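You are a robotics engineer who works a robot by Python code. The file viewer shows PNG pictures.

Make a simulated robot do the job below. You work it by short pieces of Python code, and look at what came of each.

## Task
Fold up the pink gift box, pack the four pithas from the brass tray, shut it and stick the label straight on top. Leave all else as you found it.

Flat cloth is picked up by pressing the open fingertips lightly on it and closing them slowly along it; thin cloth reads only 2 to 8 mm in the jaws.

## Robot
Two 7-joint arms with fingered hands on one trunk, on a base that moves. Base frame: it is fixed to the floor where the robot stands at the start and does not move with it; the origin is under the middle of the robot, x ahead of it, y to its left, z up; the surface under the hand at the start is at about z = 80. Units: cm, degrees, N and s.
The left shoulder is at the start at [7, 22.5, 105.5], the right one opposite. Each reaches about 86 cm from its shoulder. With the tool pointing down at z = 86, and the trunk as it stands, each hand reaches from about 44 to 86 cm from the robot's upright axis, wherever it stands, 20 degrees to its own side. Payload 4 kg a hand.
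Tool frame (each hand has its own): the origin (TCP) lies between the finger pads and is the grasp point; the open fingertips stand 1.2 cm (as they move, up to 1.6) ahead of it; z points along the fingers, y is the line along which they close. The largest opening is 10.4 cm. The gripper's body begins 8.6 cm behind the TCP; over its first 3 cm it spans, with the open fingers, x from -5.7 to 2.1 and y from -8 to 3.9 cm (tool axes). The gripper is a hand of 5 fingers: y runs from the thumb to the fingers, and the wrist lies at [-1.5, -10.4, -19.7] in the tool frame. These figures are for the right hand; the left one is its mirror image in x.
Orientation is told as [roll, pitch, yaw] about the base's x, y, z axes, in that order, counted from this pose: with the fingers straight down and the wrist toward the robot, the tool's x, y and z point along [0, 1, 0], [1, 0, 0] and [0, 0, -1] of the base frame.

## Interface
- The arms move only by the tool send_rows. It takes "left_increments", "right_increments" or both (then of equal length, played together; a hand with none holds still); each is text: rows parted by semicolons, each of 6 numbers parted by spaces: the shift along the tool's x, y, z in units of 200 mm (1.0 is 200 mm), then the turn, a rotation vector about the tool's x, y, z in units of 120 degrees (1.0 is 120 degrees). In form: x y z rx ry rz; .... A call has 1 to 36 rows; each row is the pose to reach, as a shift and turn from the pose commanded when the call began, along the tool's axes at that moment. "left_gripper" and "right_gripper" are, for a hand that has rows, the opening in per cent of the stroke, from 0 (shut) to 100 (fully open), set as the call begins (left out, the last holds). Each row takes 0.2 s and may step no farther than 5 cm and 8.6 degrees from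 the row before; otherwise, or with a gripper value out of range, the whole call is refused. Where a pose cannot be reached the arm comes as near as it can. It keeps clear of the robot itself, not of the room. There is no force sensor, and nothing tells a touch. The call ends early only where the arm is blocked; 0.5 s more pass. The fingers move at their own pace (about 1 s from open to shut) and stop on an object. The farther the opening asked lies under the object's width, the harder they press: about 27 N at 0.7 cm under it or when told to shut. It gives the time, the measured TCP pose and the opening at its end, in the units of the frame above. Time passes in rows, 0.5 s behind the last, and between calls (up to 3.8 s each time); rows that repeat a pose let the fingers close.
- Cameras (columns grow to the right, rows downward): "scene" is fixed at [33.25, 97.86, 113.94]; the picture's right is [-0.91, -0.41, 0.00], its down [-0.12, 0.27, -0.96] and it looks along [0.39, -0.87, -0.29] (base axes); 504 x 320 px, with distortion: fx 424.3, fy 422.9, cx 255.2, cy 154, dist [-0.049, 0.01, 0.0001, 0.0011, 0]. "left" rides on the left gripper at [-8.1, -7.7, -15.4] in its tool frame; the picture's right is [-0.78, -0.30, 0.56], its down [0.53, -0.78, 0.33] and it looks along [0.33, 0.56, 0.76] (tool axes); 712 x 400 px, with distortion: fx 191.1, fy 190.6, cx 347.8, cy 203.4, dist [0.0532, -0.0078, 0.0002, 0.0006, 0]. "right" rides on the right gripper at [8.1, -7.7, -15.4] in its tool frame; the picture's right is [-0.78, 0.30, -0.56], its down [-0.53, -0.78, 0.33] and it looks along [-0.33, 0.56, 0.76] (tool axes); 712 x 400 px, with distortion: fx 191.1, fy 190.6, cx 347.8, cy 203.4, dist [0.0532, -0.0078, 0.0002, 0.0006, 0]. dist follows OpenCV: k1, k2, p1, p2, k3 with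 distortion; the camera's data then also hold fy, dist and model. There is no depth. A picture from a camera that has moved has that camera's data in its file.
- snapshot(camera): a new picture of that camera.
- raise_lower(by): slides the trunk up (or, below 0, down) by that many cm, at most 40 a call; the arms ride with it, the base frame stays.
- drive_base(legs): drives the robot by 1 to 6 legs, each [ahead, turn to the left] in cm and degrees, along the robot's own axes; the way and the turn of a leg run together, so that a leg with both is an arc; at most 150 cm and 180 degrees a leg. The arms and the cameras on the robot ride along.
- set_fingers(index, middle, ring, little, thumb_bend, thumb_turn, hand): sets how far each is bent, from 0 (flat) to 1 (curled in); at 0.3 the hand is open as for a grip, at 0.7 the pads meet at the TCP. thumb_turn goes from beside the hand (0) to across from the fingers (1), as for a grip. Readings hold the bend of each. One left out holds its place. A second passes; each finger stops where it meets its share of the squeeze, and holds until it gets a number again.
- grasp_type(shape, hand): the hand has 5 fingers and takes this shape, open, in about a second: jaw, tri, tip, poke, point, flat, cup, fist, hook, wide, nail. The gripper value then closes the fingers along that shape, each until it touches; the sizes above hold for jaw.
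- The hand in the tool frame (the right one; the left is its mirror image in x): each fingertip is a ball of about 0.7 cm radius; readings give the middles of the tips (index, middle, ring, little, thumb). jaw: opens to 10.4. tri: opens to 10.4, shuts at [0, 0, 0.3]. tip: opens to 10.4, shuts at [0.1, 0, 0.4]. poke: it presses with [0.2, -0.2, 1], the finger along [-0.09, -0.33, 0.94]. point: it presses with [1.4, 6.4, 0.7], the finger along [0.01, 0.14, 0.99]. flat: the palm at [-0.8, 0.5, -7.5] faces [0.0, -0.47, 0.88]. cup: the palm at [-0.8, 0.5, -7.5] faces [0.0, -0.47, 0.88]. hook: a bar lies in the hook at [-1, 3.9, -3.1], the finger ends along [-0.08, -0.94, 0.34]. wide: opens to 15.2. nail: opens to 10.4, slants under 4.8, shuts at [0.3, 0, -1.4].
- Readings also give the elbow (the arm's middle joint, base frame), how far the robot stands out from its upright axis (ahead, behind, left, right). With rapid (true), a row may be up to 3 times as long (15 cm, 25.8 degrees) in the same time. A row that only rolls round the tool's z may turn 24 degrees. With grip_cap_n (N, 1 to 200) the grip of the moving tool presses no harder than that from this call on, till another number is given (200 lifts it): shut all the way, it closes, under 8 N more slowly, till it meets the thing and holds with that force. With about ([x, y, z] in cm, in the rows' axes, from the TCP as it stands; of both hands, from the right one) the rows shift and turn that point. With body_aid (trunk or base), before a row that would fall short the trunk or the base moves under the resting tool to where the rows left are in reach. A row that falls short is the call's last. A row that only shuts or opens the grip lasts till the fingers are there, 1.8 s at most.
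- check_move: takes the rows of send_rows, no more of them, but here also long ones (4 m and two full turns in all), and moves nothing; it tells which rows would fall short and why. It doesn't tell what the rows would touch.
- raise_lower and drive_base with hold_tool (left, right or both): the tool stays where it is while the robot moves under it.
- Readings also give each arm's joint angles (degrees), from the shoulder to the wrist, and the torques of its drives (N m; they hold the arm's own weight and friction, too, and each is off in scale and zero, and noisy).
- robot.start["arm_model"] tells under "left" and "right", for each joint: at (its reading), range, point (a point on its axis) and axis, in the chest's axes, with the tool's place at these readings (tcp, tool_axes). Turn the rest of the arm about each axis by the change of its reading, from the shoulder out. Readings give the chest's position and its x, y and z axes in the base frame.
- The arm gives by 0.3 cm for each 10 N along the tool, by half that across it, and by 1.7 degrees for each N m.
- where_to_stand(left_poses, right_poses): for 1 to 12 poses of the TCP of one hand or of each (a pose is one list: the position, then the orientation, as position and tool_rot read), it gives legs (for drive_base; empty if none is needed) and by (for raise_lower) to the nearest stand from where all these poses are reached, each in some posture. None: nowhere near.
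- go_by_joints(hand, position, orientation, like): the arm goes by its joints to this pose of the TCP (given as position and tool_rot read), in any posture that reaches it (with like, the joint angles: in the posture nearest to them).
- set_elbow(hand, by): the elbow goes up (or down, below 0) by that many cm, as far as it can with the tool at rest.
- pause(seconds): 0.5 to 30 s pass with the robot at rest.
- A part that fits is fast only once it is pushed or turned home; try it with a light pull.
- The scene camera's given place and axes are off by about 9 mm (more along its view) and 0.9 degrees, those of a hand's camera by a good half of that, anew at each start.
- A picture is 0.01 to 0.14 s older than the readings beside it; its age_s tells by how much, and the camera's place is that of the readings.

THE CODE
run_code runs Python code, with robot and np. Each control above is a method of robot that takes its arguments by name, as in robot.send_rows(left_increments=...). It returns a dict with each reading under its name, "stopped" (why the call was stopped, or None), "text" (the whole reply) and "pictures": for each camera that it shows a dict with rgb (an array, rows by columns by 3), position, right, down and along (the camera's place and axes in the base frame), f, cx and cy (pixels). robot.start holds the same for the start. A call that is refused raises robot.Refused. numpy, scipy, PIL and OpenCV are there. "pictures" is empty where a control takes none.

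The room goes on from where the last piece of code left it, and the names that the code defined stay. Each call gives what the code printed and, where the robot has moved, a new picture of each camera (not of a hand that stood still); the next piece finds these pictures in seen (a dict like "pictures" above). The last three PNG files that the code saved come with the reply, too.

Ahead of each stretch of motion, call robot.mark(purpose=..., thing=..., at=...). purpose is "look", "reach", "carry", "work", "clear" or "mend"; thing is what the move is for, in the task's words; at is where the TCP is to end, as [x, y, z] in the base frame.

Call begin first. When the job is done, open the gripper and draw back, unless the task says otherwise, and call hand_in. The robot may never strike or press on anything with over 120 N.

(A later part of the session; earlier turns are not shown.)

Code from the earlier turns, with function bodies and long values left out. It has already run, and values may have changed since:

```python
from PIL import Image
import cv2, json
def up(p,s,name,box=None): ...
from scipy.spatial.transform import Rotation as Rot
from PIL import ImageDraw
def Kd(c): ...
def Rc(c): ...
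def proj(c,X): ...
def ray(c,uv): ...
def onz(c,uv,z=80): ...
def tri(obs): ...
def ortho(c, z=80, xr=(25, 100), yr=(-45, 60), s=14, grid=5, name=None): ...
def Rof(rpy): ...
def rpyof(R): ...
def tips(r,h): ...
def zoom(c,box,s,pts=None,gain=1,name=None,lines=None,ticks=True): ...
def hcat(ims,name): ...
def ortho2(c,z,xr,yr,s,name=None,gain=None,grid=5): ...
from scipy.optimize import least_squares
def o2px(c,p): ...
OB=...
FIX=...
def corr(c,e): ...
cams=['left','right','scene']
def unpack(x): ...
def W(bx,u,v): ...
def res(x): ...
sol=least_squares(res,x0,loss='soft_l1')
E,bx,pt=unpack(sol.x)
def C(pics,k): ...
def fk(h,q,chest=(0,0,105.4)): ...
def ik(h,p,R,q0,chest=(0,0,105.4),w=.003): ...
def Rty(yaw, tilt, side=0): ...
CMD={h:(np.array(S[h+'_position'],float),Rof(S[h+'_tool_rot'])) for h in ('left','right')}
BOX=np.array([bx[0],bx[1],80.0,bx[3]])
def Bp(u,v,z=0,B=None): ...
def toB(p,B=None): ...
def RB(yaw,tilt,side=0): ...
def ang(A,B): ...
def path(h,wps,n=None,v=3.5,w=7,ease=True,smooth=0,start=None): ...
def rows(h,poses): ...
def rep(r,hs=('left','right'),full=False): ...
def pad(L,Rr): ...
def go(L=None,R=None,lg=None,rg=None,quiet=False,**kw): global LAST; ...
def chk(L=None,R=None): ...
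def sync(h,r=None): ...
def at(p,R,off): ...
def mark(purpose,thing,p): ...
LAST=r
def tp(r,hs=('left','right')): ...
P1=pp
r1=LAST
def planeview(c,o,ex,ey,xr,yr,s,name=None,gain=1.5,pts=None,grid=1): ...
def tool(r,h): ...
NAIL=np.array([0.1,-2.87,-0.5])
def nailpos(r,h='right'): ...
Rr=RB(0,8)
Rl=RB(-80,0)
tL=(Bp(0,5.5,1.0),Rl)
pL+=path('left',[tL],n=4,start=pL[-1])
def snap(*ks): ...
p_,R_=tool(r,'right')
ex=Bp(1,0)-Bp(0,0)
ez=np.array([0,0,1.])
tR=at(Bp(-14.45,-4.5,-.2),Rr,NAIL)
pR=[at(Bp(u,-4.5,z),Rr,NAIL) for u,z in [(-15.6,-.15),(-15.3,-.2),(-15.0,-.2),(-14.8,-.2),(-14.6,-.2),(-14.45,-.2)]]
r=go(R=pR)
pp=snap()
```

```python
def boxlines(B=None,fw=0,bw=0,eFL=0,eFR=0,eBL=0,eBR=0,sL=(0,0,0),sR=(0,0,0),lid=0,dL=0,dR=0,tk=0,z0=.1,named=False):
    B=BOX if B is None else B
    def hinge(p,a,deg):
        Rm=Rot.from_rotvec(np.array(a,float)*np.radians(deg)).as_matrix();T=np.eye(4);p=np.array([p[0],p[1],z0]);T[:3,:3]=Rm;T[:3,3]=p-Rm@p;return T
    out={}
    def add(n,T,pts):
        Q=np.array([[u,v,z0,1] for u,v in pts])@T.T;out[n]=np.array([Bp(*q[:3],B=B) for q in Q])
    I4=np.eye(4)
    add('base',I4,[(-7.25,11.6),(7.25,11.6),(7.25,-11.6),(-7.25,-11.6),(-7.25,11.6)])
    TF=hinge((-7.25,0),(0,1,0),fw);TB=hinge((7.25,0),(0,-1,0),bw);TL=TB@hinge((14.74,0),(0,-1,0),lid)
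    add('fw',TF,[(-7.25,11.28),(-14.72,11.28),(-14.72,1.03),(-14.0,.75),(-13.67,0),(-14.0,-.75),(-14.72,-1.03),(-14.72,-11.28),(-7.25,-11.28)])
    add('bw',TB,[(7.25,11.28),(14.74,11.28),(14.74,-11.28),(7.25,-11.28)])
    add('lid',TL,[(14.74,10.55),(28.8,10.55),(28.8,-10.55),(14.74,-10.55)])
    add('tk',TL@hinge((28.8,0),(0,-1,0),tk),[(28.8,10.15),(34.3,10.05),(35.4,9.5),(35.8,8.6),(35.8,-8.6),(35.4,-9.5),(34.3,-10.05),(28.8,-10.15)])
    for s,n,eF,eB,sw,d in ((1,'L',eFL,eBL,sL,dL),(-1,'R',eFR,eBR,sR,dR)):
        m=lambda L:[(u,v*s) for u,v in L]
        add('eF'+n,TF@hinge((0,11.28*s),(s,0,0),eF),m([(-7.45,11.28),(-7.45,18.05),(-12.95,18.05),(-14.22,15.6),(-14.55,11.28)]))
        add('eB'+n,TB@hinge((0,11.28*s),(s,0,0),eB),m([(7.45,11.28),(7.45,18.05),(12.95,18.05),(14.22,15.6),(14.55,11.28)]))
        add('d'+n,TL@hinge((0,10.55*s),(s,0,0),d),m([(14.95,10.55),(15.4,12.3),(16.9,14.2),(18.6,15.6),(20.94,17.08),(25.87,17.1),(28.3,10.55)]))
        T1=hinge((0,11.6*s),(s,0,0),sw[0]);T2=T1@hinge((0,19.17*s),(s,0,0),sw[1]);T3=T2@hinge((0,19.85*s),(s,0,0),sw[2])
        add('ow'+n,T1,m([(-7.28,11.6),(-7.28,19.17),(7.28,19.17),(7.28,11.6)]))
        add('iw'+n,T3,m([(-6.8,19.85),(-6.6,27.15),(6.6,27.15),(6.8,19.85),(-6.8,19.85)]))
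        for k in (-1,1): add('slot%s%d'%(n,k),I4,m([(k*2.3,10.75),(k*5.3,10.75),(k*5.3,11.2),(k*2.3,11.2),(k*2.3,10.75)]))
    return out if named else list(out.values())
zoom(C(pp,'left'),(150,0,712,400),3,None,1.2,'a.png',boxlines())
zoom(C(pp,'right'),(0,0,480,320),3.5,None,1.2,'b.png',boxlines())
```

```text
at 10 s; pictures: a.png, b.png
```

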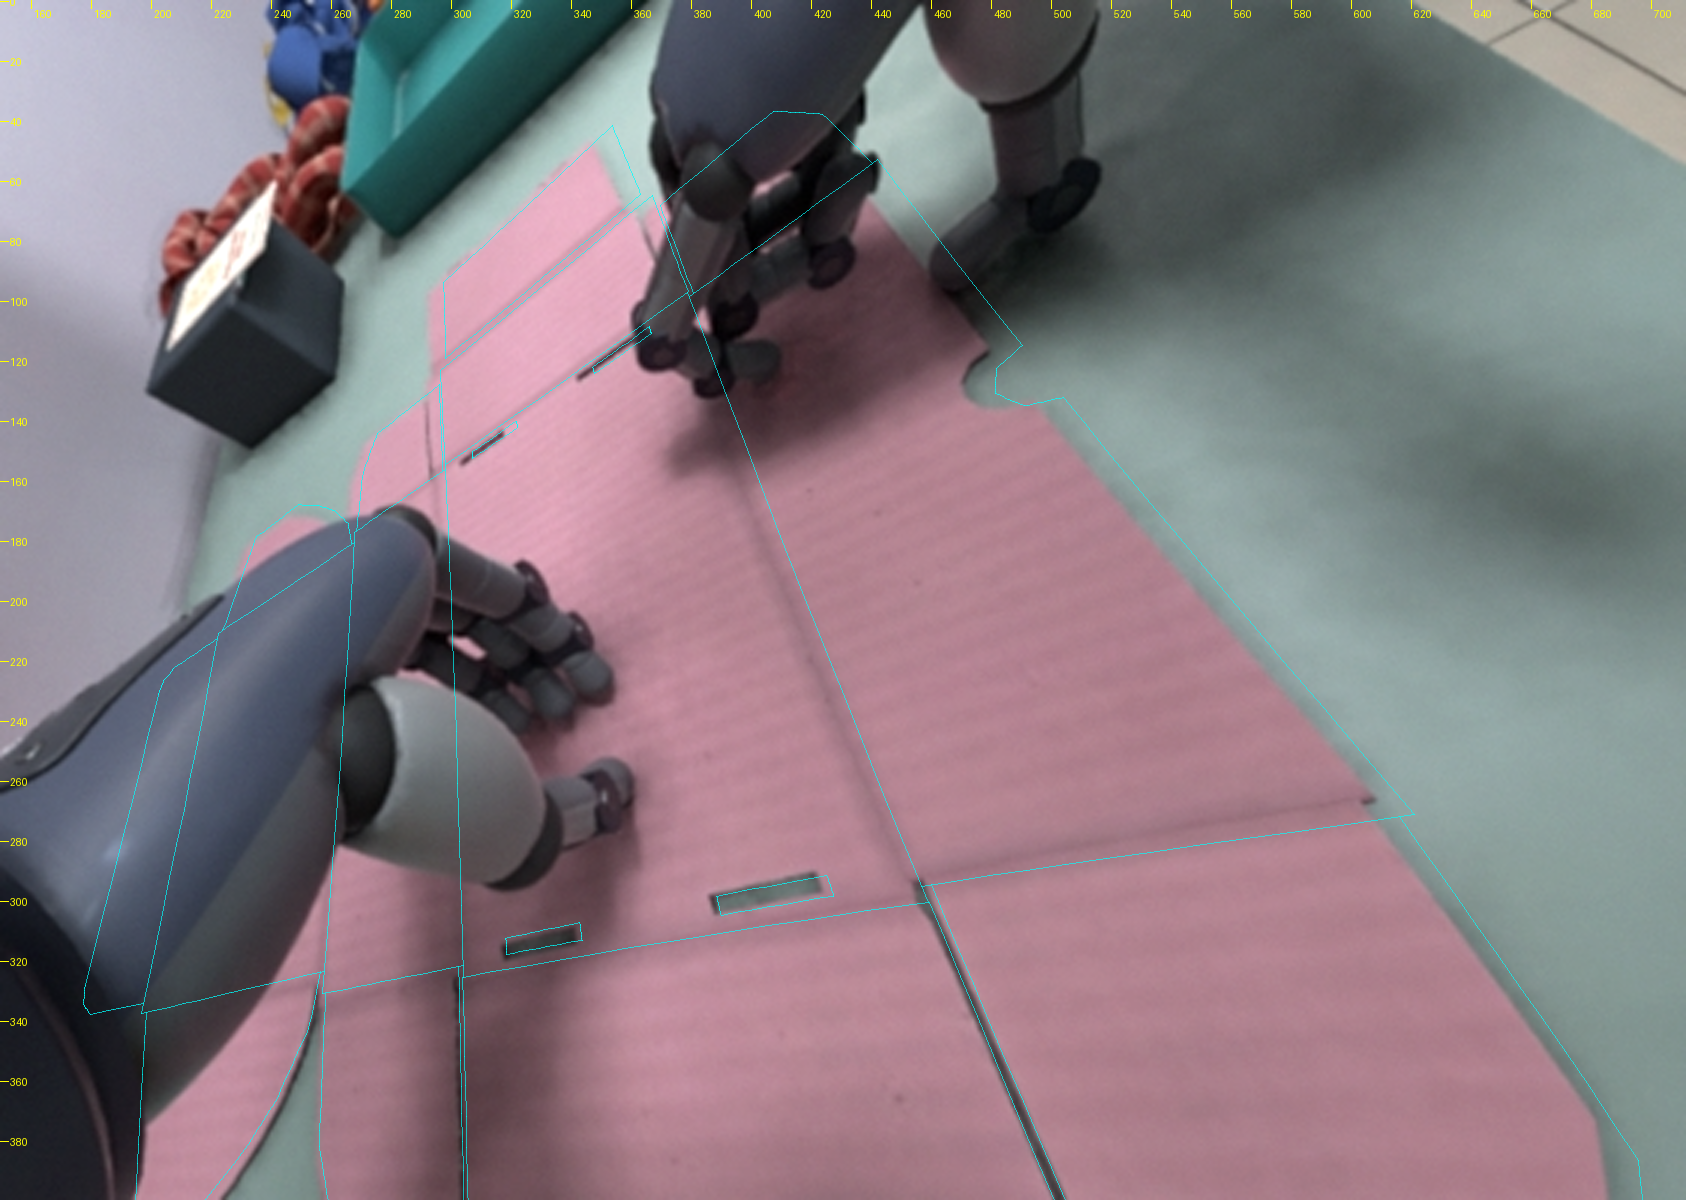

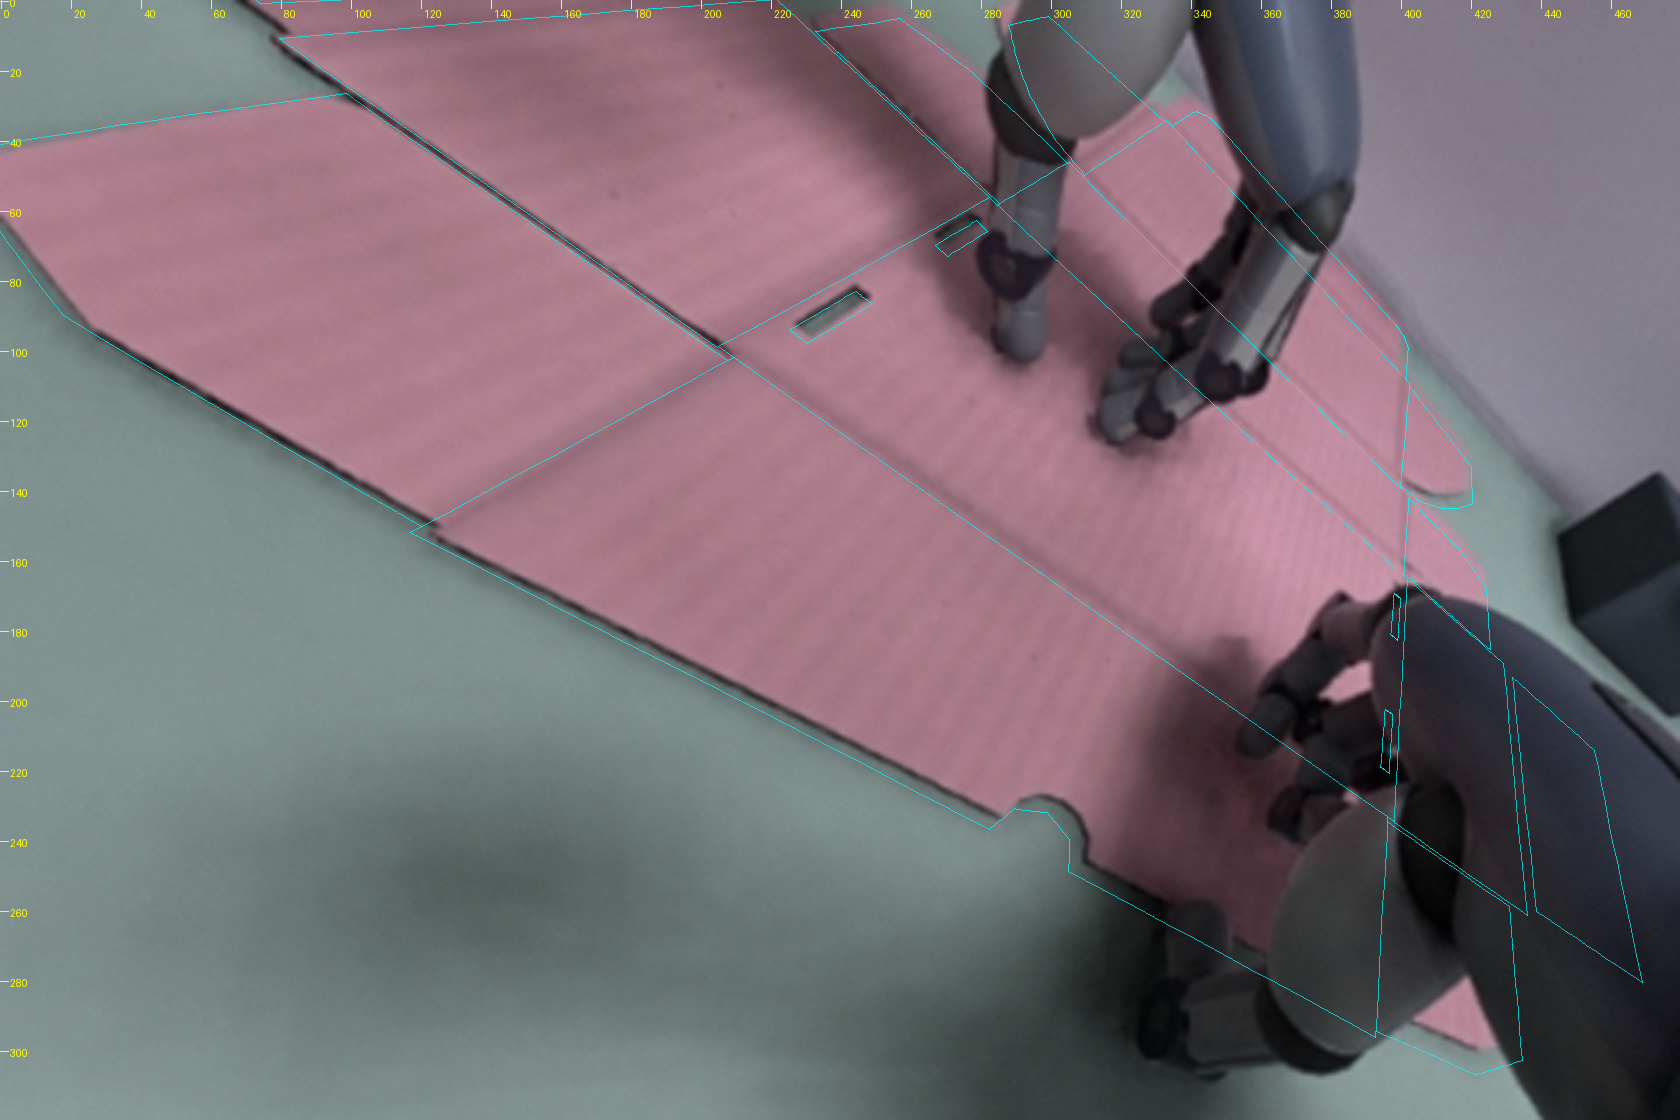

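```python
ST=dict(fw=0,bw=0,eFL=0,eFR=0,eBL=0,eBR=0,aL=0,bL=0,cL=0,aR=0,bR=0,cR=0,lid=0,dL=0,dR=0,tk=0)
def frames(st,z0=.1):
    def hinge(p,a,deg):
        Rm=Rot.from_rotvec(np.array(a,float)*np.radians(deg)).as_matrix();T=np.eye(4);p=np.array([p[0],p[1],z0]);T[:3,:3]=Rm;T[:3,3]=p-Rm@p;return T
    F={'base':np.eye(4)}
    F['fw']=hinge((-7.25,0),(0,1,0),st['fw']);F['bw']=hinge((7.25,0),(0,-1,0),st['bw']);F['lid']=F['bw']@hinge((14.74,0),(0,-1,0),st['lid']);F['tk']=F['lid']@hinge((28.8,0),(0,-1,0),st['tk'])
    for s,n in ((1,'L'),(-1,'R')):
        F['eF'+n]=F['fw']@hinge((0,11.28*s),(s,0,0),st['eF'+n]);F['eB'+n]=F['bw']@hinge((0,11.28*s),(s,0,0),st['eB'+n]);F['d'+n]=F['lid']@hinge((0,10.55*s),(s,0,0),st['d'+n])
        F['ow'+n]=hinge((0,11.6*s),(s,0,0),st['a'+n]);F['top'+n]=F['ow'+n]@hinge((0,19.17*s),(s,0,0),st['b'+n]);F['iw'+n]=F['top'+n]@hinge((0,19.85*s),(s,0,0),st['c'+n])
    return F
def PT(panel,u,v,w=.1,B=None,**kw):
    q=frames({**ST,**kw})[panel]@np.array([u,v,w,1]);return Bp(*q[:3],B=B)
def BL(B=None,**kw):
    s={**ST,**kw}
    return boxlines(B,s['fw'],s['bw'],s['eFL'],s['eFR'],s['eBL'],s['eBR'],(s['aL'],s['bL'],s['cL']),(s['aR'],s['bR'],s['cR']),s['lid'],s['dL'],s['dR'],s['tk'])
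def fit(obs,keys,pose=True,apply=True):
    """obs: (cam,panel,(u,v[,w]),pixel)"""
    global BOX
    def un(x):
        B=BOX.copy()
        if pose:B[[0,1,3]]=x[:3]
        return B,dict(zip(keys,x[3:]))
    def f(x):
        B,k=un(x);return np.concatenate([proj(c,PT(pn,*uv,B=B,**k))-np.array(px) for c,pn,uv,px in obs]+[(x-x0)*.003])
    x0=np.r_[BOX[[0,1,3]],[ST[k] for k in keys]]
    s=least_squares(f,x0,loss='soft_l1');B,k=un(s.x)
    print('box',B,{a:round(b,1) for a,b in k.items()},'res',np.round(s.fun[:2*len(obs)].reshape(-1,2),1).tolist())
    if apply: BOX=B;ST.update(k)
    return B,k
def px(p,box,s): return (box[0]+p[0]/s-.5,box[1]+p[1]/s-.5)
cl,cr=C(pp,'left'),C(pp,'right')
fit([(cl,'base',(-3.79,10.97,.18),(405.2,297.2)),(cl,'base',(3.79,10.97,.18),(330.2,313.8)),(cl,'base',(3.79,-10.97,.18),(310.2,148.5)),(cl,'fw',(-14.72,1.03,.18),(497.2,134.5)),(cl,'fw',(-14.72,-1.03,.18),(479.2,116.8)),(cl,'fw',(-14.72,11.28,.18),(608.2,266.2)),(cr,'base',(-3.79,10.97,.18),(236.9,88.1)),(cr,'fw',(-14.72,1.03,.18),(285.5,232.1)),(cr,'fw',(-14.72,-1.03,.18),(310.4,244.6)),(cr,'fw',(-14.72,11.28,.18),(124.4,152.9))],['fw'])
print(nailpos(LAST),toB(tips(LAST,'right')[4]))
```

```text
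box [57.21 -2.99 80.    2.9 ] {'fw': np.float64(-1.1)} res [[-1.4, 1.4], [-1.9, 1.2], [0.4, 0.7], [-1.8, -1.0], [2.6, 0.2], [1.8, 0.7], [2.1, 0.3], [1.6, 1.5], [-1.3, 0.3], [1.7, 0.3]]
[-15.01  -4.28  -0.17] [-15.17  -4.27   0.78]
at 10 s; pictures: none, as the robot has not moved
```

```python
E0={k:v.copy() for k,v in E.items()}
def o3(c,p,y1): return proj(c,[76-p[1]/24,y1-p[0]/24,80.18])
a={'slotF+':(151,563),'slotB+':(146,382),'slotF-':(677,545),'slotB-':(672,363),'notch0':(421,790),'notchc+':(396,816),'notchc-':(445,813),'fw+':(150,822),'lid0+':(147,119)}
b={'slotF+':(1297,556),'slotB+':(1291,373),'notch0':(1569,790),'notchc+':(1544,816),'notchc-':(1595,815),'fw+':(1297,822),'fe1+':(1135,783),'fe2+':(1197,814),'iwF+':(915,637),'iwB+':(901,316),'owF+':(1103,650),'owB+':(1095,296),'be1+':(1115,156)}
OB1=[o+(0,) for o in OB]+[('left',P1['left'],k,o3(corr(P1['left'],E0['left']),v,14),0) for k,v in a.items()]+[('right',P1['right'],k,o3(corr(P1['right'],E0['right']),(v[0]-864,v[1]),26),0) for k,v in b.items()]
P2=pp
OB1+=[('left',P2['left'],k,np.array(v),1) for k,v in {'slotF+':(405.2,297.2),'slotB+':(330.2,313.8),'slotB-':(310.2,148.5),'notchc+':(497.2,134.5),'notchc-':(479.2,116.8),'fw+':(608.2,266.2)}.items()]+[('right',P2['right'],k,np.array(v),1) for k,v in {'slotF+':(236.9,88.1),'notchc+':(285.5,232.1),'notchc-':(310.4,244.6),'fw+':(124.4,152.9)}.items()]
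views=[]
for o in OB1:
    if o[0]!='scene' and not any(o[1] is v for v in views): views.append(o[1])
vi=lambda c:[i for i,v in enumerate(views) if v is c][0]
FIX1=FIX[:7]+[('right',P1['right'],tips(r1,'right')[4],(342,264),1.2),('right',P1['right'],tips(r1,'right')[0],(359.3,209.6),1.2),('left',P1['left'],tips(r1,'right')[0],(417,76.5),2)]
N0=len(sol.x)
def res2(x):
    E_,bx_,pt_=unpack(x[:N0]);b2=np.r_[x[N0:N0+2],bx_[2],x[N0+2]];V=x[N0+3:].reshape(-1,6);r=[]
    cc={}
    def cam(k,c):
        if id(c) not in cc: cc[id(c)]=corr(c,E_[k]+(V[vi(c)] if k!='scene' else 0))
        return cc[id(c)]
    for k,c,n,uv,j in OB1:
        u,v=pt_[n[:-1]];v*={'+':1,'-':-1,'0':0}[n[-1]]
        r+=list((proj(cam(k,c),W(b2 if j else bx_,u,v))-uv)/.6)
    for k,c,X,uv,s in FIX1: r+=list((proj(cam(k,c),X)-uv)/s)
    for k in cams: r+=list(E_[k][:3]/(np.array([.5,.5,.9]) if k=='scene' else .3))+list(E_[k][3:]/(.55 if k=='scene' else .32))
    r+=list((V/np.array([.03]*3+[.08]*3)).ravel())
    r+=[(pt_['slotF'][0]+pt_['slotB'][0])*100,pt_['notch'][1],(pt_['owF'][0]+pt_['owB'][0])*10,(pt_['owF'][1]-pt_['owB'][1])*10]
    return np.array(r)
s2=least_squares(res2,np.r_[sol.x,57.2,-3,2.9,np.zeros(6*len(views))],loss='soft_l1')
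E,bx,pt=unpack(s2.x[:N0]);print(E,bx,s2.x[N0:N0+3],np.sqrt(np.mean(s2.fun**2)));print(pt)
print(np.sqrt(np.diag(np.linalg.inv(s2.jac.T@s2.jac)))[:22])
for o,r_ in zip(OB1,s2.fun[:2*len(OB1)].reshape(-1,2)):
    if np.abs(r_).max()>1.6:print(o[0],o[2],o[4],r_*.6)
```

```text
{'left': array([-0.03, -0.2 ,  0.34,  0.44, -0.32, -0.05]), 'right': array([ 0.24, -0.18, -0.22,  0.52,  0.03,  0.33]), 'scene': array([ 0.97,  0.44,  0.86, -0.72,  0.56,  0.24])} [56.73 -3.13 80.06  1.6 ] [57.25 -3.04  3.08] 0.7204040120250449
{'be1': array([13.  , 18.11]), 'be2': array([14.26, 15.71]), 'd1': array([25.85, 17.14]), 'd2': array([20.94, 17.08]), 'fe1': array([-12.89,  18.11]), 'fe2': array([-14.23,  15.57]), 'fw': array([-14.71,  11.35]), 'iwB': array([ 6.65, 27.2 ]), 'iwF': array([-6.53, 27.14]), 'lid0': array([14.78, 10.61]), 'lid1': array([28.76, 10.49]), 'notch': array([-13.68,   0.  ]), 'notchc': array([-14.72,   1.09]), 'owB': array([ 7.33, 19.2 ]), 'owF': array([-7.3 , 19.27]), 'slotB': array([ 3.8 , 11.01]), 'slotF': array([-3.8, 11. ])}
[0.07 0.07 0.08 0.14 0.16 0.13 0.07 0.07 0.08 0.17 0.14 0.12 0.37 0.31 0.44 0.19 0.22 0.18 0.07 0.05 0.09 0.14]
left notchc+ 0 [-1.75 -0.11]
right fe2- 0 [2.03 0.18]
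left notchc+ 1 [-2.73 -1.06]
left notchc- 1 [ 1.06 -0.64]
right notchc+ 1 [1.06 0.52]
right fw+ 1 [-0.27 -1.07]
at 10 s; pictures: none, as the robot has not moved
```

```python
BOX=np.array([57.25,-3.04,79.92,3.08])
def axes(B=None): return Bp(1,0,B=B)-Bp(0,0,B=B),Bp(0,1,B=B)-Bp(0,0,B=B),np.array([0,0,1.])
ex,ey,ez=axes()
def rotabout(pose,o,ax,deg):
    Rm=Rot.from_rotvec(np.array(ax)*np.radians(deg)).as_matrix();return (o+Rm@(pose[0]-o),Rm@pose[1])
o=Bp(-7.25,0,.1);s0=CMD['right']
pR=[rotabout((s0[0]+ex*.06,s0[1]),o,ey,a) for a in (1,2.5,5,8,12,16,20)]
mark('work','pink gift box front wall',pR[-1][0])
r=go(R=pR);print('nail',nailpos(r));rep(r,['left'])
pp=snap()
planeview(C(pp,'left'),Bp(0,-4.2,0),ex,ez,(-20,-6),(-2,6),90,'a.png',1.8,tp(r,['right']))
```

```text
t 11.6 chest [-0.13, -0.06, 115.61]
right pos [45.69 -7.99 81.27] err [ 0.09  0.01 -0.11] rot err [-0.17 -0.1  -0.13] open 4.43 nail elbow [28.45, -37.38, 95.02]
   q [44.7, 29.7, -62.6, 116.0, 31.2, -97.2, 64.8] tq [12.01, 1.44, 5.55, 2.68, -0.28, 0.25, -0.19]
   bend [0.62, 0.93, 0.95, 0.96, 0.41, 1.0] tips [[0.1, 2.9, -1.4], [-0.96, -0.37, -4.75], [-2.5, -0.74, -5.49], [-3.6, -0.79, -6.22], [0.08, -2.9, -1.46]]
   tips in box [[-8.68, -4.3, 2.12], [-11.22, -5.24, 6.09], [-11.47, -6.77, 6.9], [-11.39, -7.86, 7.64], [-14.34, -4.15, 3.38]]
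nail [-14.51  -4.16   2.43]
t 11.6 chest [-0.13, -0.06, 115.61]
left pos [56.82  2.31 81.52] err [ 0.21 -0.09  0.52] rot err [-0.16 -0.24  0.11] open 1.87 jaw elbow [32.3, 32.56, 96.5]
   q [51.2, 20.2, -52.2, 78.8, 71.7, -70.5, -37.9] tq [11.08, -0.5, 2.3, 3.42, 0.28, -0.35, 0.21]
   bend [0.62, 0.62, 0.62, 0.62, 0.63, 1.0] tips [[-0.62, 1.77, 0.41], [1.11, 1.8, 0.35], [2.69, 1.85, -0.01], [4.3, 1.97, -1.16], [0.02, -1.81, 0.28]]
   tips in box [[-0.49, 3.52, 1.19], [1.23, 3.75, 1.26], [2.79, 3.94, 1.63], [4.4, 4.07, 2.78], [-0.39, 7.16, 1.31]]
at 12 s; pictures: scene, right, a.png
```

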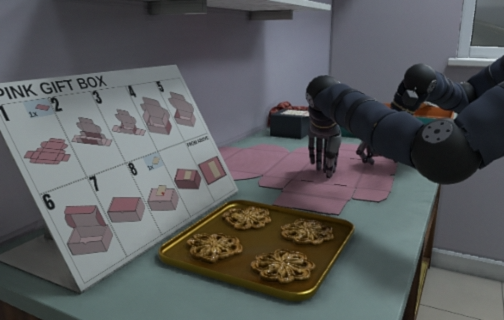

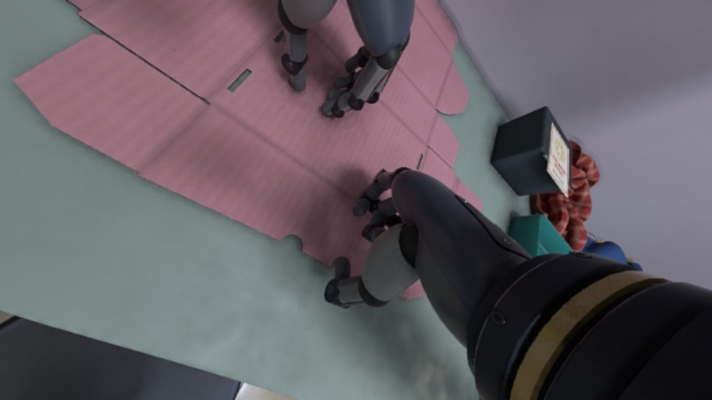

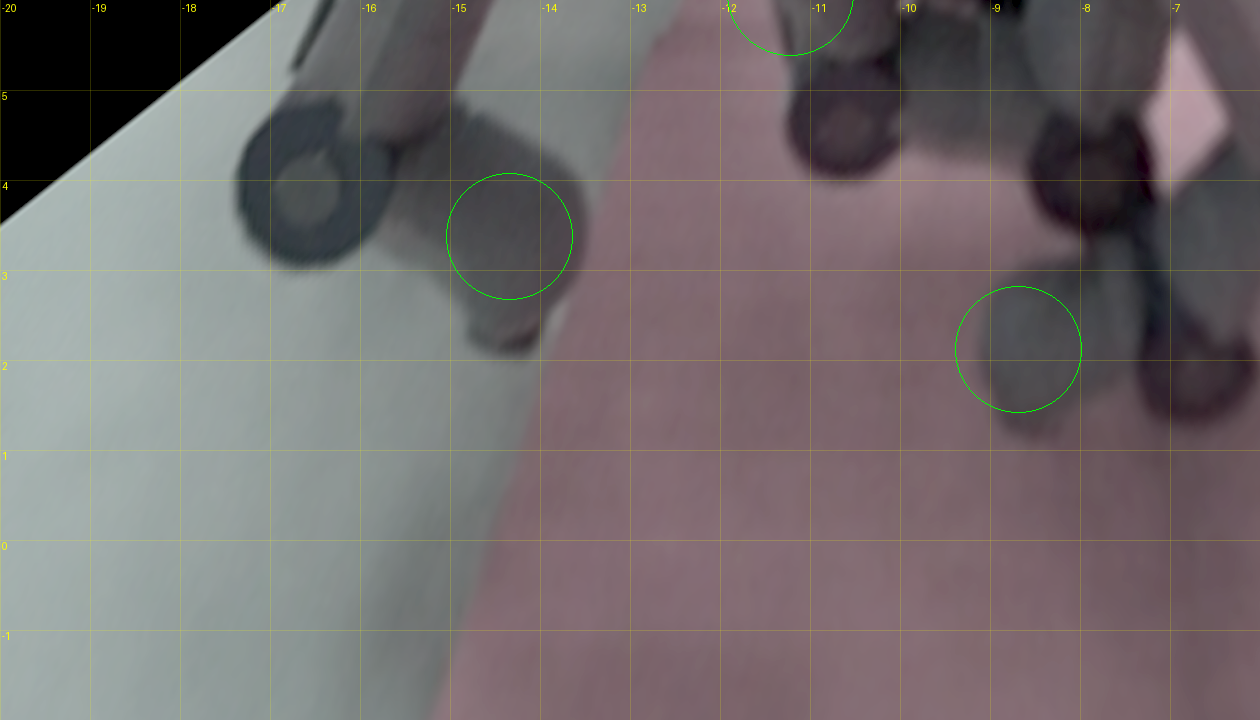

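```python
zoom(C(pp,'left'),(150,0,712,400),3,None,1.2,'a.png',BL())
zoom(C(pp,'right'),(0,0,480,320),3.5,None,1.2,'b.png',BL())
zoom(C(pp,'scene'),(200,100,420,230),7,None,1.3,'c.png')
```

```text
at 12 s; pictures: a.png, b.png, c.png
```

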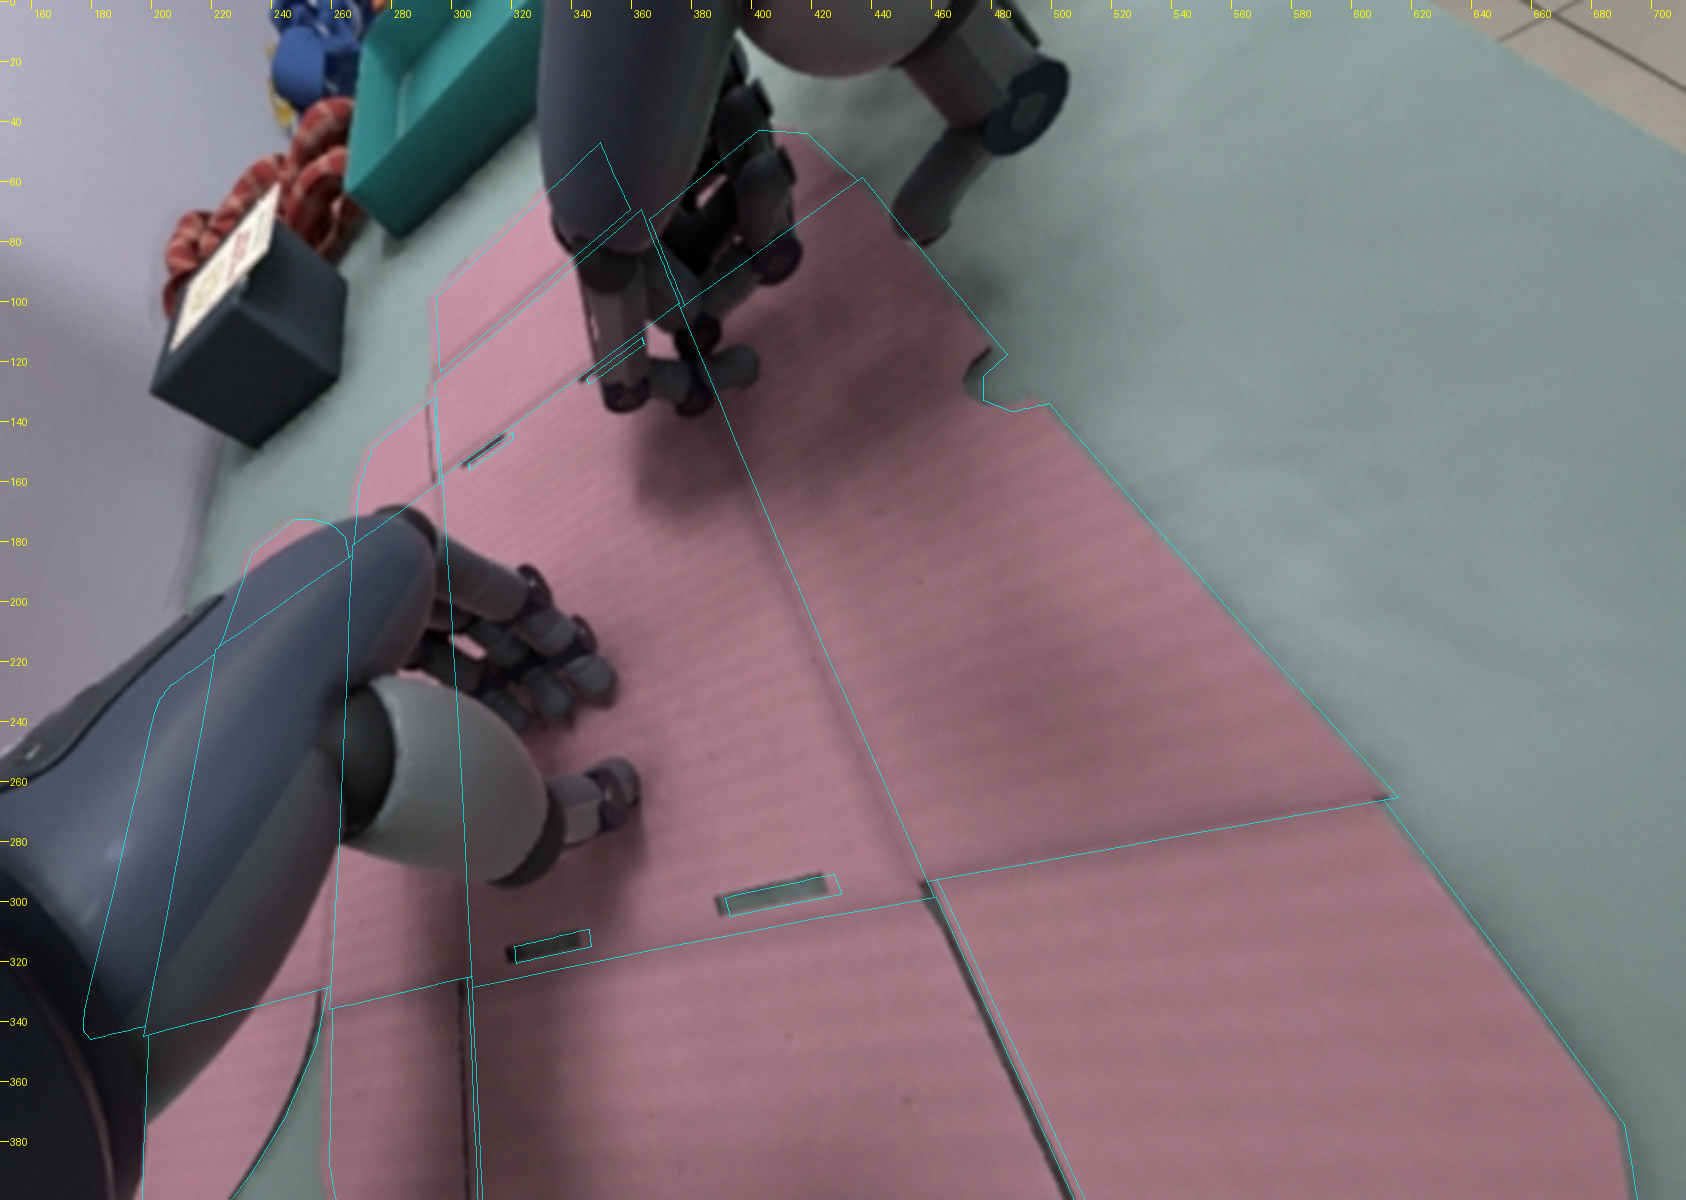

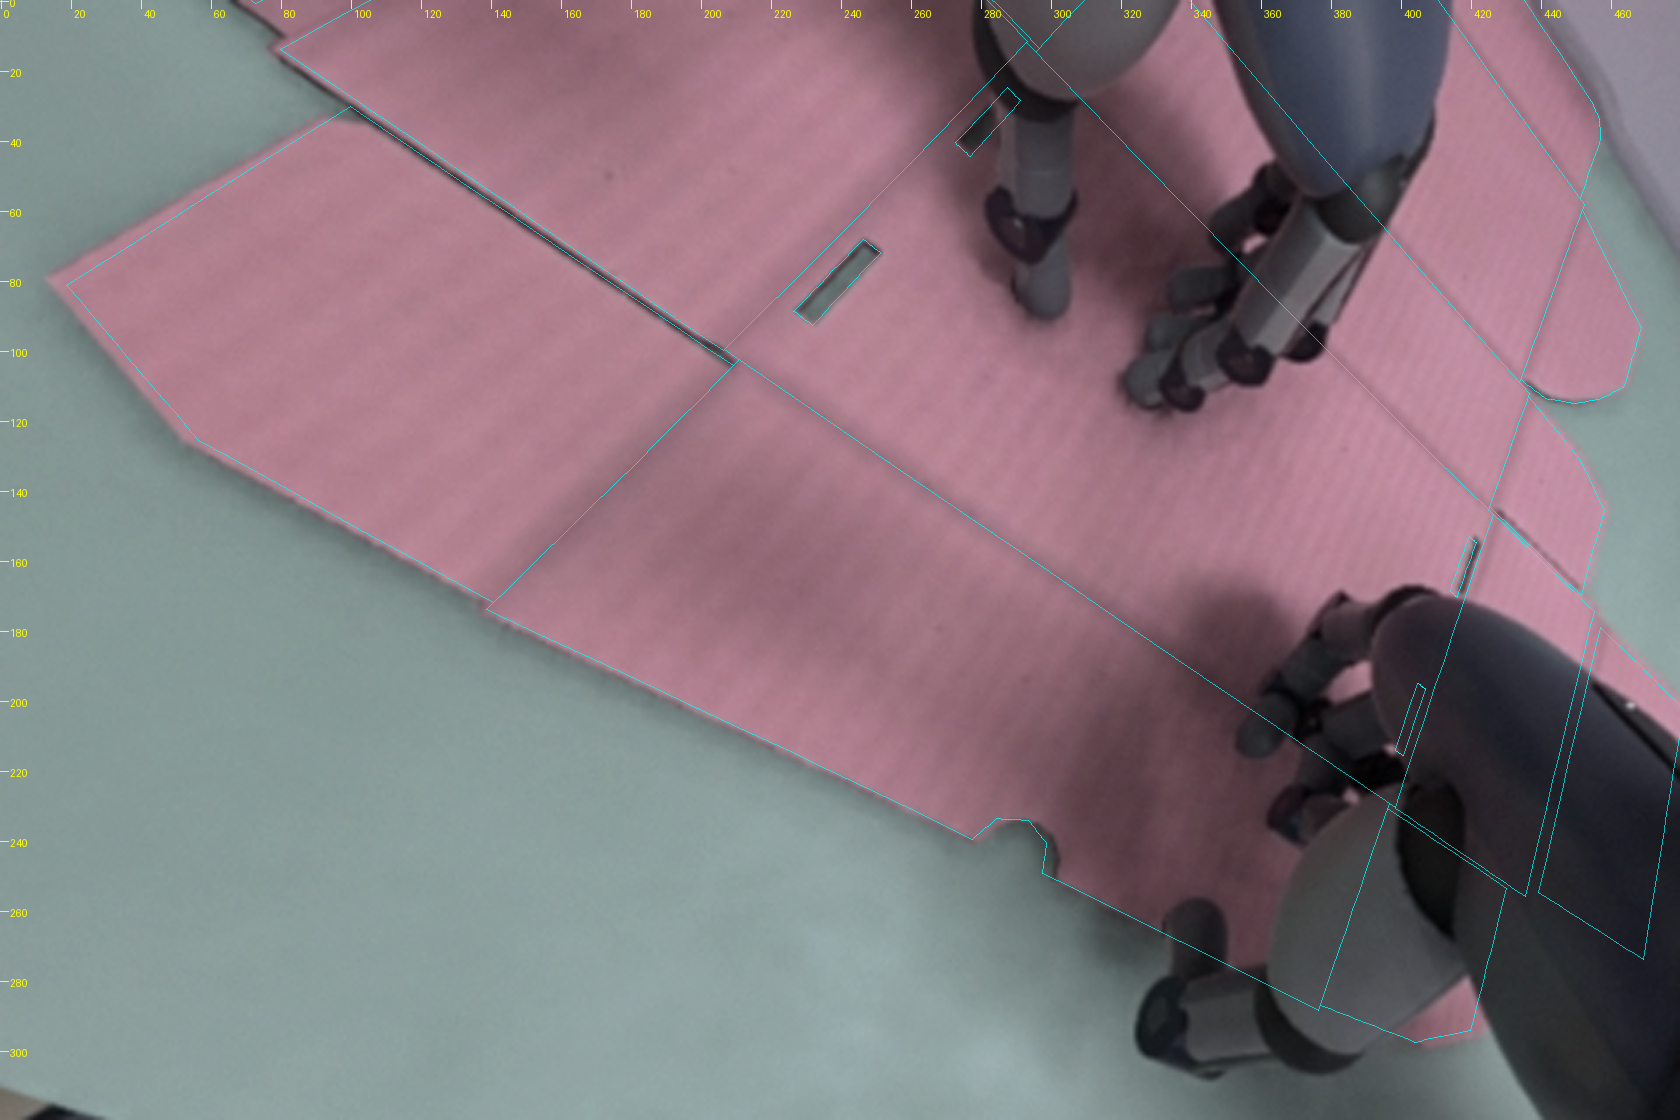

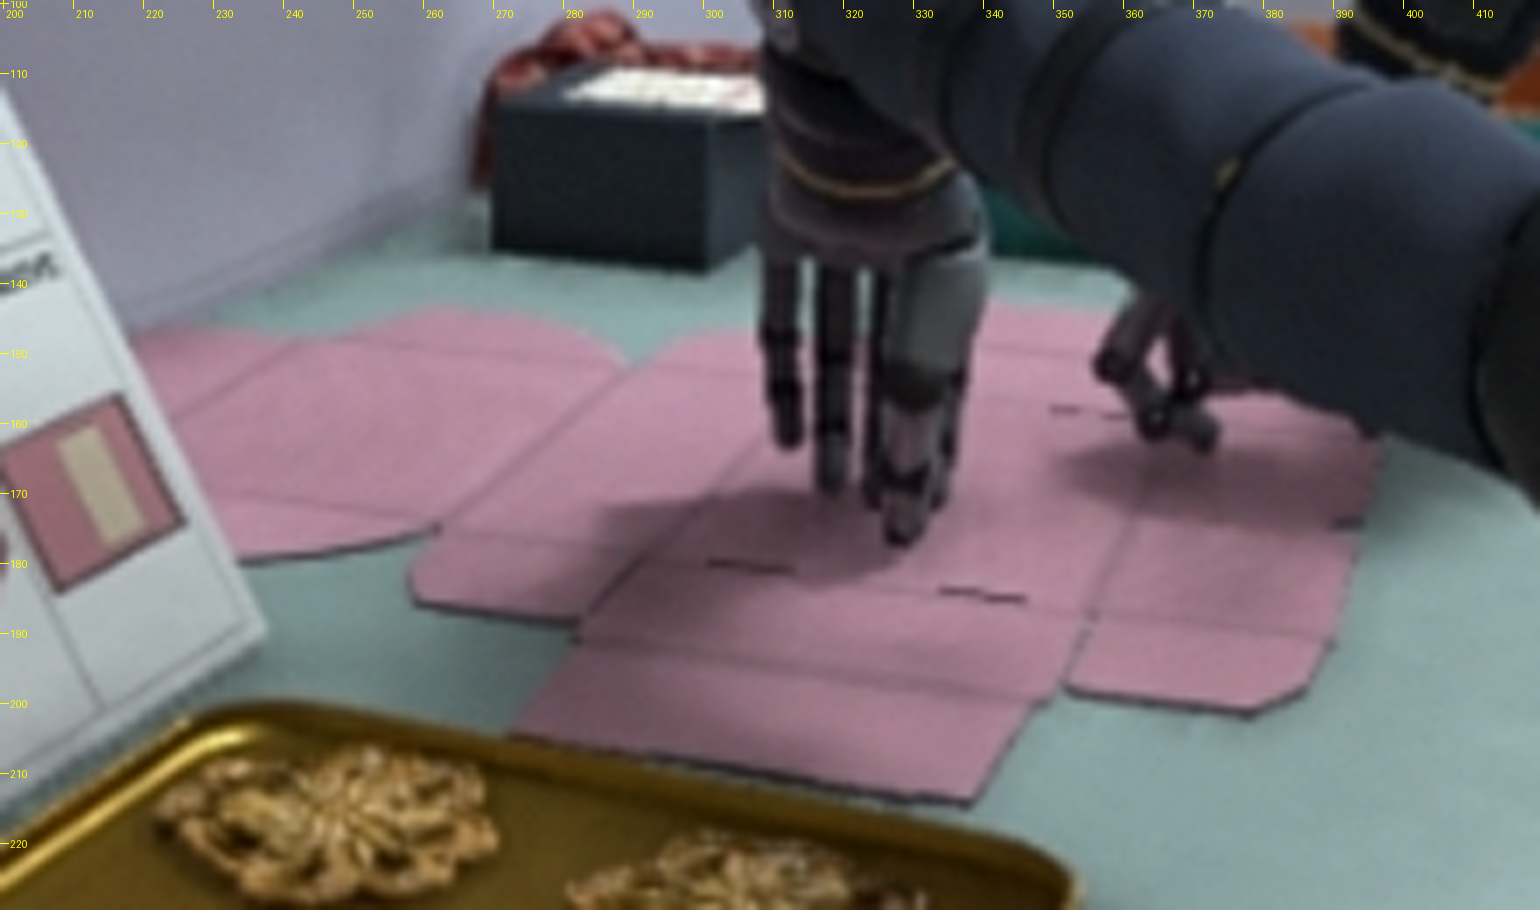

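```python
NAIL=np.array([0.08,-2.45,-0.59])
def nailpos(r,h='right'):
    p,R=tool(r,h);t=np.array(r[h+'_fingertips'][4]);return toB(p+R@(t+np.array([0,.45,.87])))
Rr=RB(0,5)
tR=at(Bp(-14.4,-3.6,-.22),Rr,NAIL)
mark('mend','pink gift box front wall',tR[0])
pR=path('right',[at(Bp(-15.7,-3.6,1.2),RB(0,-1),NAIL),at(Bp(-15.6,-3.6,.2),Rr,NAIL)],n=4)
pR+=[at(Bp(u,-3.6,z),Rr,NAIL) for u,z in [(-15.5,-.1),(-15.3,-.22),(-15.0,-.22),(-14.75,-.22),(-14.55,-.22),(-14.4,-.22)]]
r=go(R=pR);print('nail',nailpos(r));rep(r,['left'])
pp=snap()
hcat([planeview(C(pp,'left'),Bp(0,-3.6,0),ex,ez,(-19,-11),(-2,4),100,None,2,tp(r,['right'])),zoom(C(pp,'right'),(280,220,370,310),8,tp(r),2.2,None,BL())],'a.png')
```

```text
t 14.1 chest [-0.11, 0.05, 115.52]
right pos [45.56 -7.29 79.56] err [0.   0.06 0.23] rot err [0.19 0.11 0.04] open 4.48 nail elbow [25.23, -39.13, 93.44]
   q [38.1, 33.2, -69.5, 122.7, 8.2, -88.0, 70.7] tq [10.16, 2.83, 4.98, 1.89, -0.91, 0.75, -0.12]
   bend [0.62, 0.93, 0.95, 0.96, 0.4, 1.0] tips [[0.1, 2.9, -1.4], [-0.96, -0.37, -4.75], [-2.5, -0.74, -5.49], [-3.6, -0.79, -6.22], [0.08, -2.9, -1.46]]
   tips in box [[-9.13, -3.52, 1.28], [-12.68, -4.59, 4.34], [-13.11, -6.14, 5.04], [-13.22, -7.24, 5.76], [-14.92, -3.54, 0.85]]
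nail [-14.39  -3.54   0.02]
t 14.1 chest [-0.11, 0.05, 115.52]
left pos [56.56  2.35 81.51] err [-0.05 -0.05  0.51] rot err [-0.08 -0.12  0.11] open 2.02 jaw elbow [32.3, 32.56, 96.5]
   q [51.1, 20.2, -52.3, 78.8, 71.7, -70.6, -37.9] tq [13.13, -0.65, 2.78, 3.33, 0.03, 0.01, 0.22]
   bend [0.63, 0.62, 0.62, 0.62, 0.63, 1.0] tips [[-0.62, 1.77, 0.41], [1.11, 1.8, 0.35], [2.69, 1.85, -0.01], [4.3, 1.97, -1.16], [0.02, -1.81, 0.28]]
   tips in box [[-0.75, 3.58, 1.18], [0.97, 3.81, 1.25], [2.54, 3.99, 1.61], [4.14, 4.12, 2.76], [-0.65, 7.21, 1.31]]
at 14 s; pictures: scene, right, a.png
```

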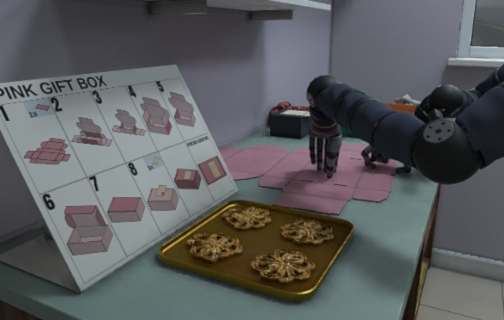

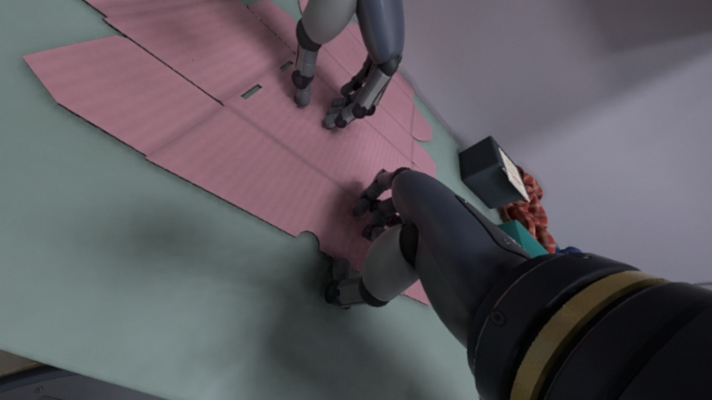

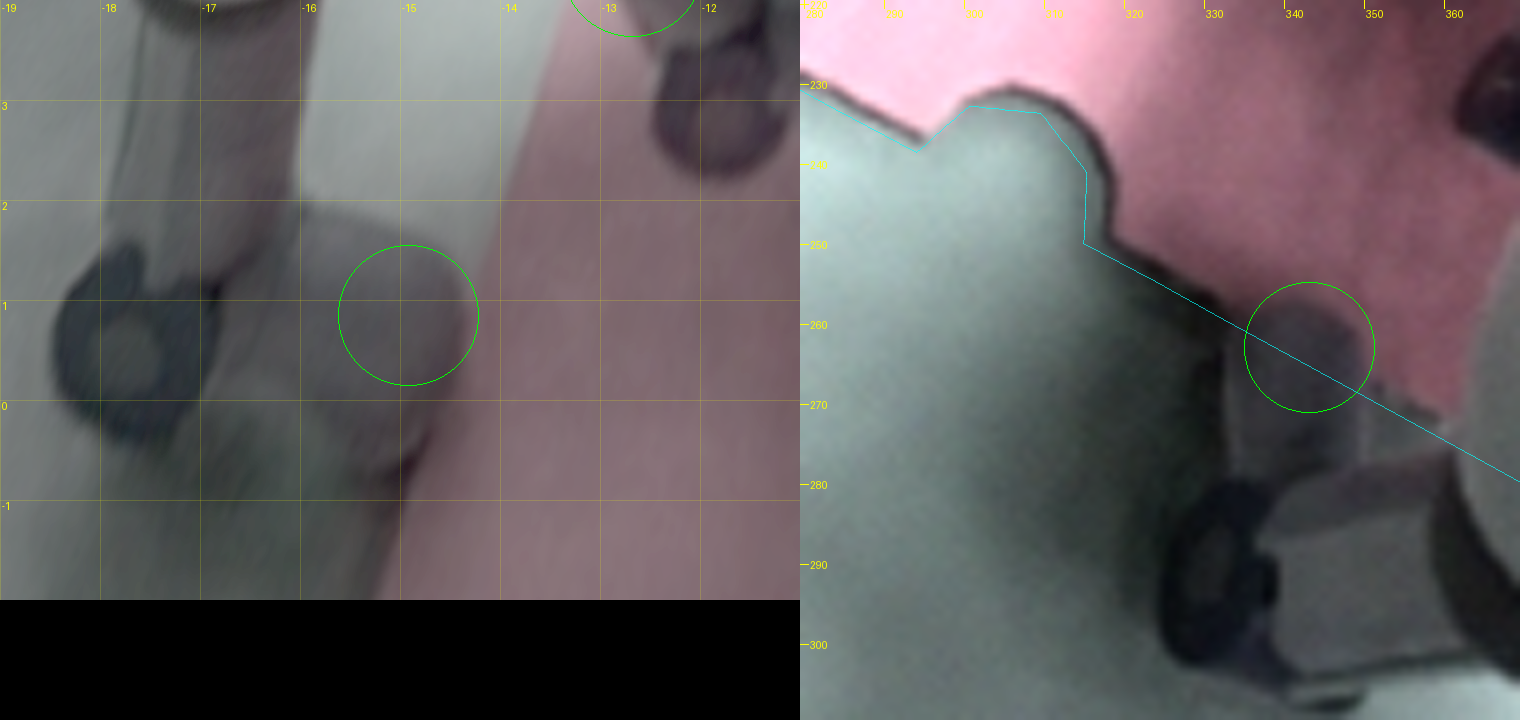

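```python
o=Bp(-7.15,0,.1);s0=CMD['right']
pR=[rotabout((s0[0]+ex*d+ez*z,s0[1]),o,ey,a) for a,d,z in ((0,.15,0),(0,.2,.15),(1.5,.2,.22),(4,.22,.22),(7,.25,.22),(10.5,.28,.22),(14,.3,.22))]
mark('work','pink gift box front wall',pR[-1][0])
r=go(R=pR);print('nail',nailpos(r));rep(r,['left'])
pp=snap()
hcat([planeview(C(pp,'left'),Bp(0,-3.6,0),ex,ez,(-19,-11),(-2,5),100,None,2,tp(r,['right'])),zoom(C(pp,'right'),(280,220,370,310),8,tp(r),2.2,None,BL(fw=14))],'a.png')
```

```text
t 16.2 chest [-0.1, 0.06, 115.5]
right pos [45.94 -7.3  80.71] err [0.07 0.04 0.07] rot err [-0.1   0.09  0.04] open 4.41 nail elbow [27.87, -37.57, 94.91]
   q [43.8, 30.0, -63.9, 116.5, 28.0, -94.1, 64.7] tq [12.5, 0.98, 5.47, 2.95, -0.44, 0.33, -0.13]
   bend [0.62, 0.93, 0.95, 0.96, 0.41, 1.0] tips [[0.1, 2.9, -1.4], [-0.96, -0.37, -4.75], [-2.5, -0.74, -5.49], [-3.6, -0.79, -6.22], [0.1, -2.86, -1.54]]
   tips in box [[-8.44, -3.54, 1.71], [-11.14, -4.6, 5.54], [-11.38, -6.14, 6.33], [-11.32, -7.24, 7.06], [-14.1, -3.54, 2.76]]
nail [-13.8   -3.55   1.83]
t 16.2 chest [-0.1, 0.06, 115.5]
left pos [56.63  2.33 81.44] err [ 0.02 -0.07  0.44] rot err [-0.08 -0.12  0.11] open 2.2 jaw elbow [32.3, 32.56, 96.5]
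   q [51.1, 20.2, -52.2, 78.8, 71.7, -70.6, -37.8] tq [13.01, -0.07, 3.15, 3.21, -0.01, -0.02, 0.17]
   bend [0.62, 0.61, 0.62, 0.62, 0.61, 1.0] tips [[-0.62, 1.77, 0.41], [1.11, 1.8, 0.35], [2.69, 1.85, -0.01], [4.3, 1.97, -1.16], [0.02, -1.81, 0.28]]
   tips in box [[-0.68, 3.55, 1.11], [1.04, 3.78, 1.18], [2.61, 3.97, 1.54], [4.21, 4.09, 2.69], [-0.58, 7.19, 1.24]]
at 16 s; pictures: scene, right, a.png
```

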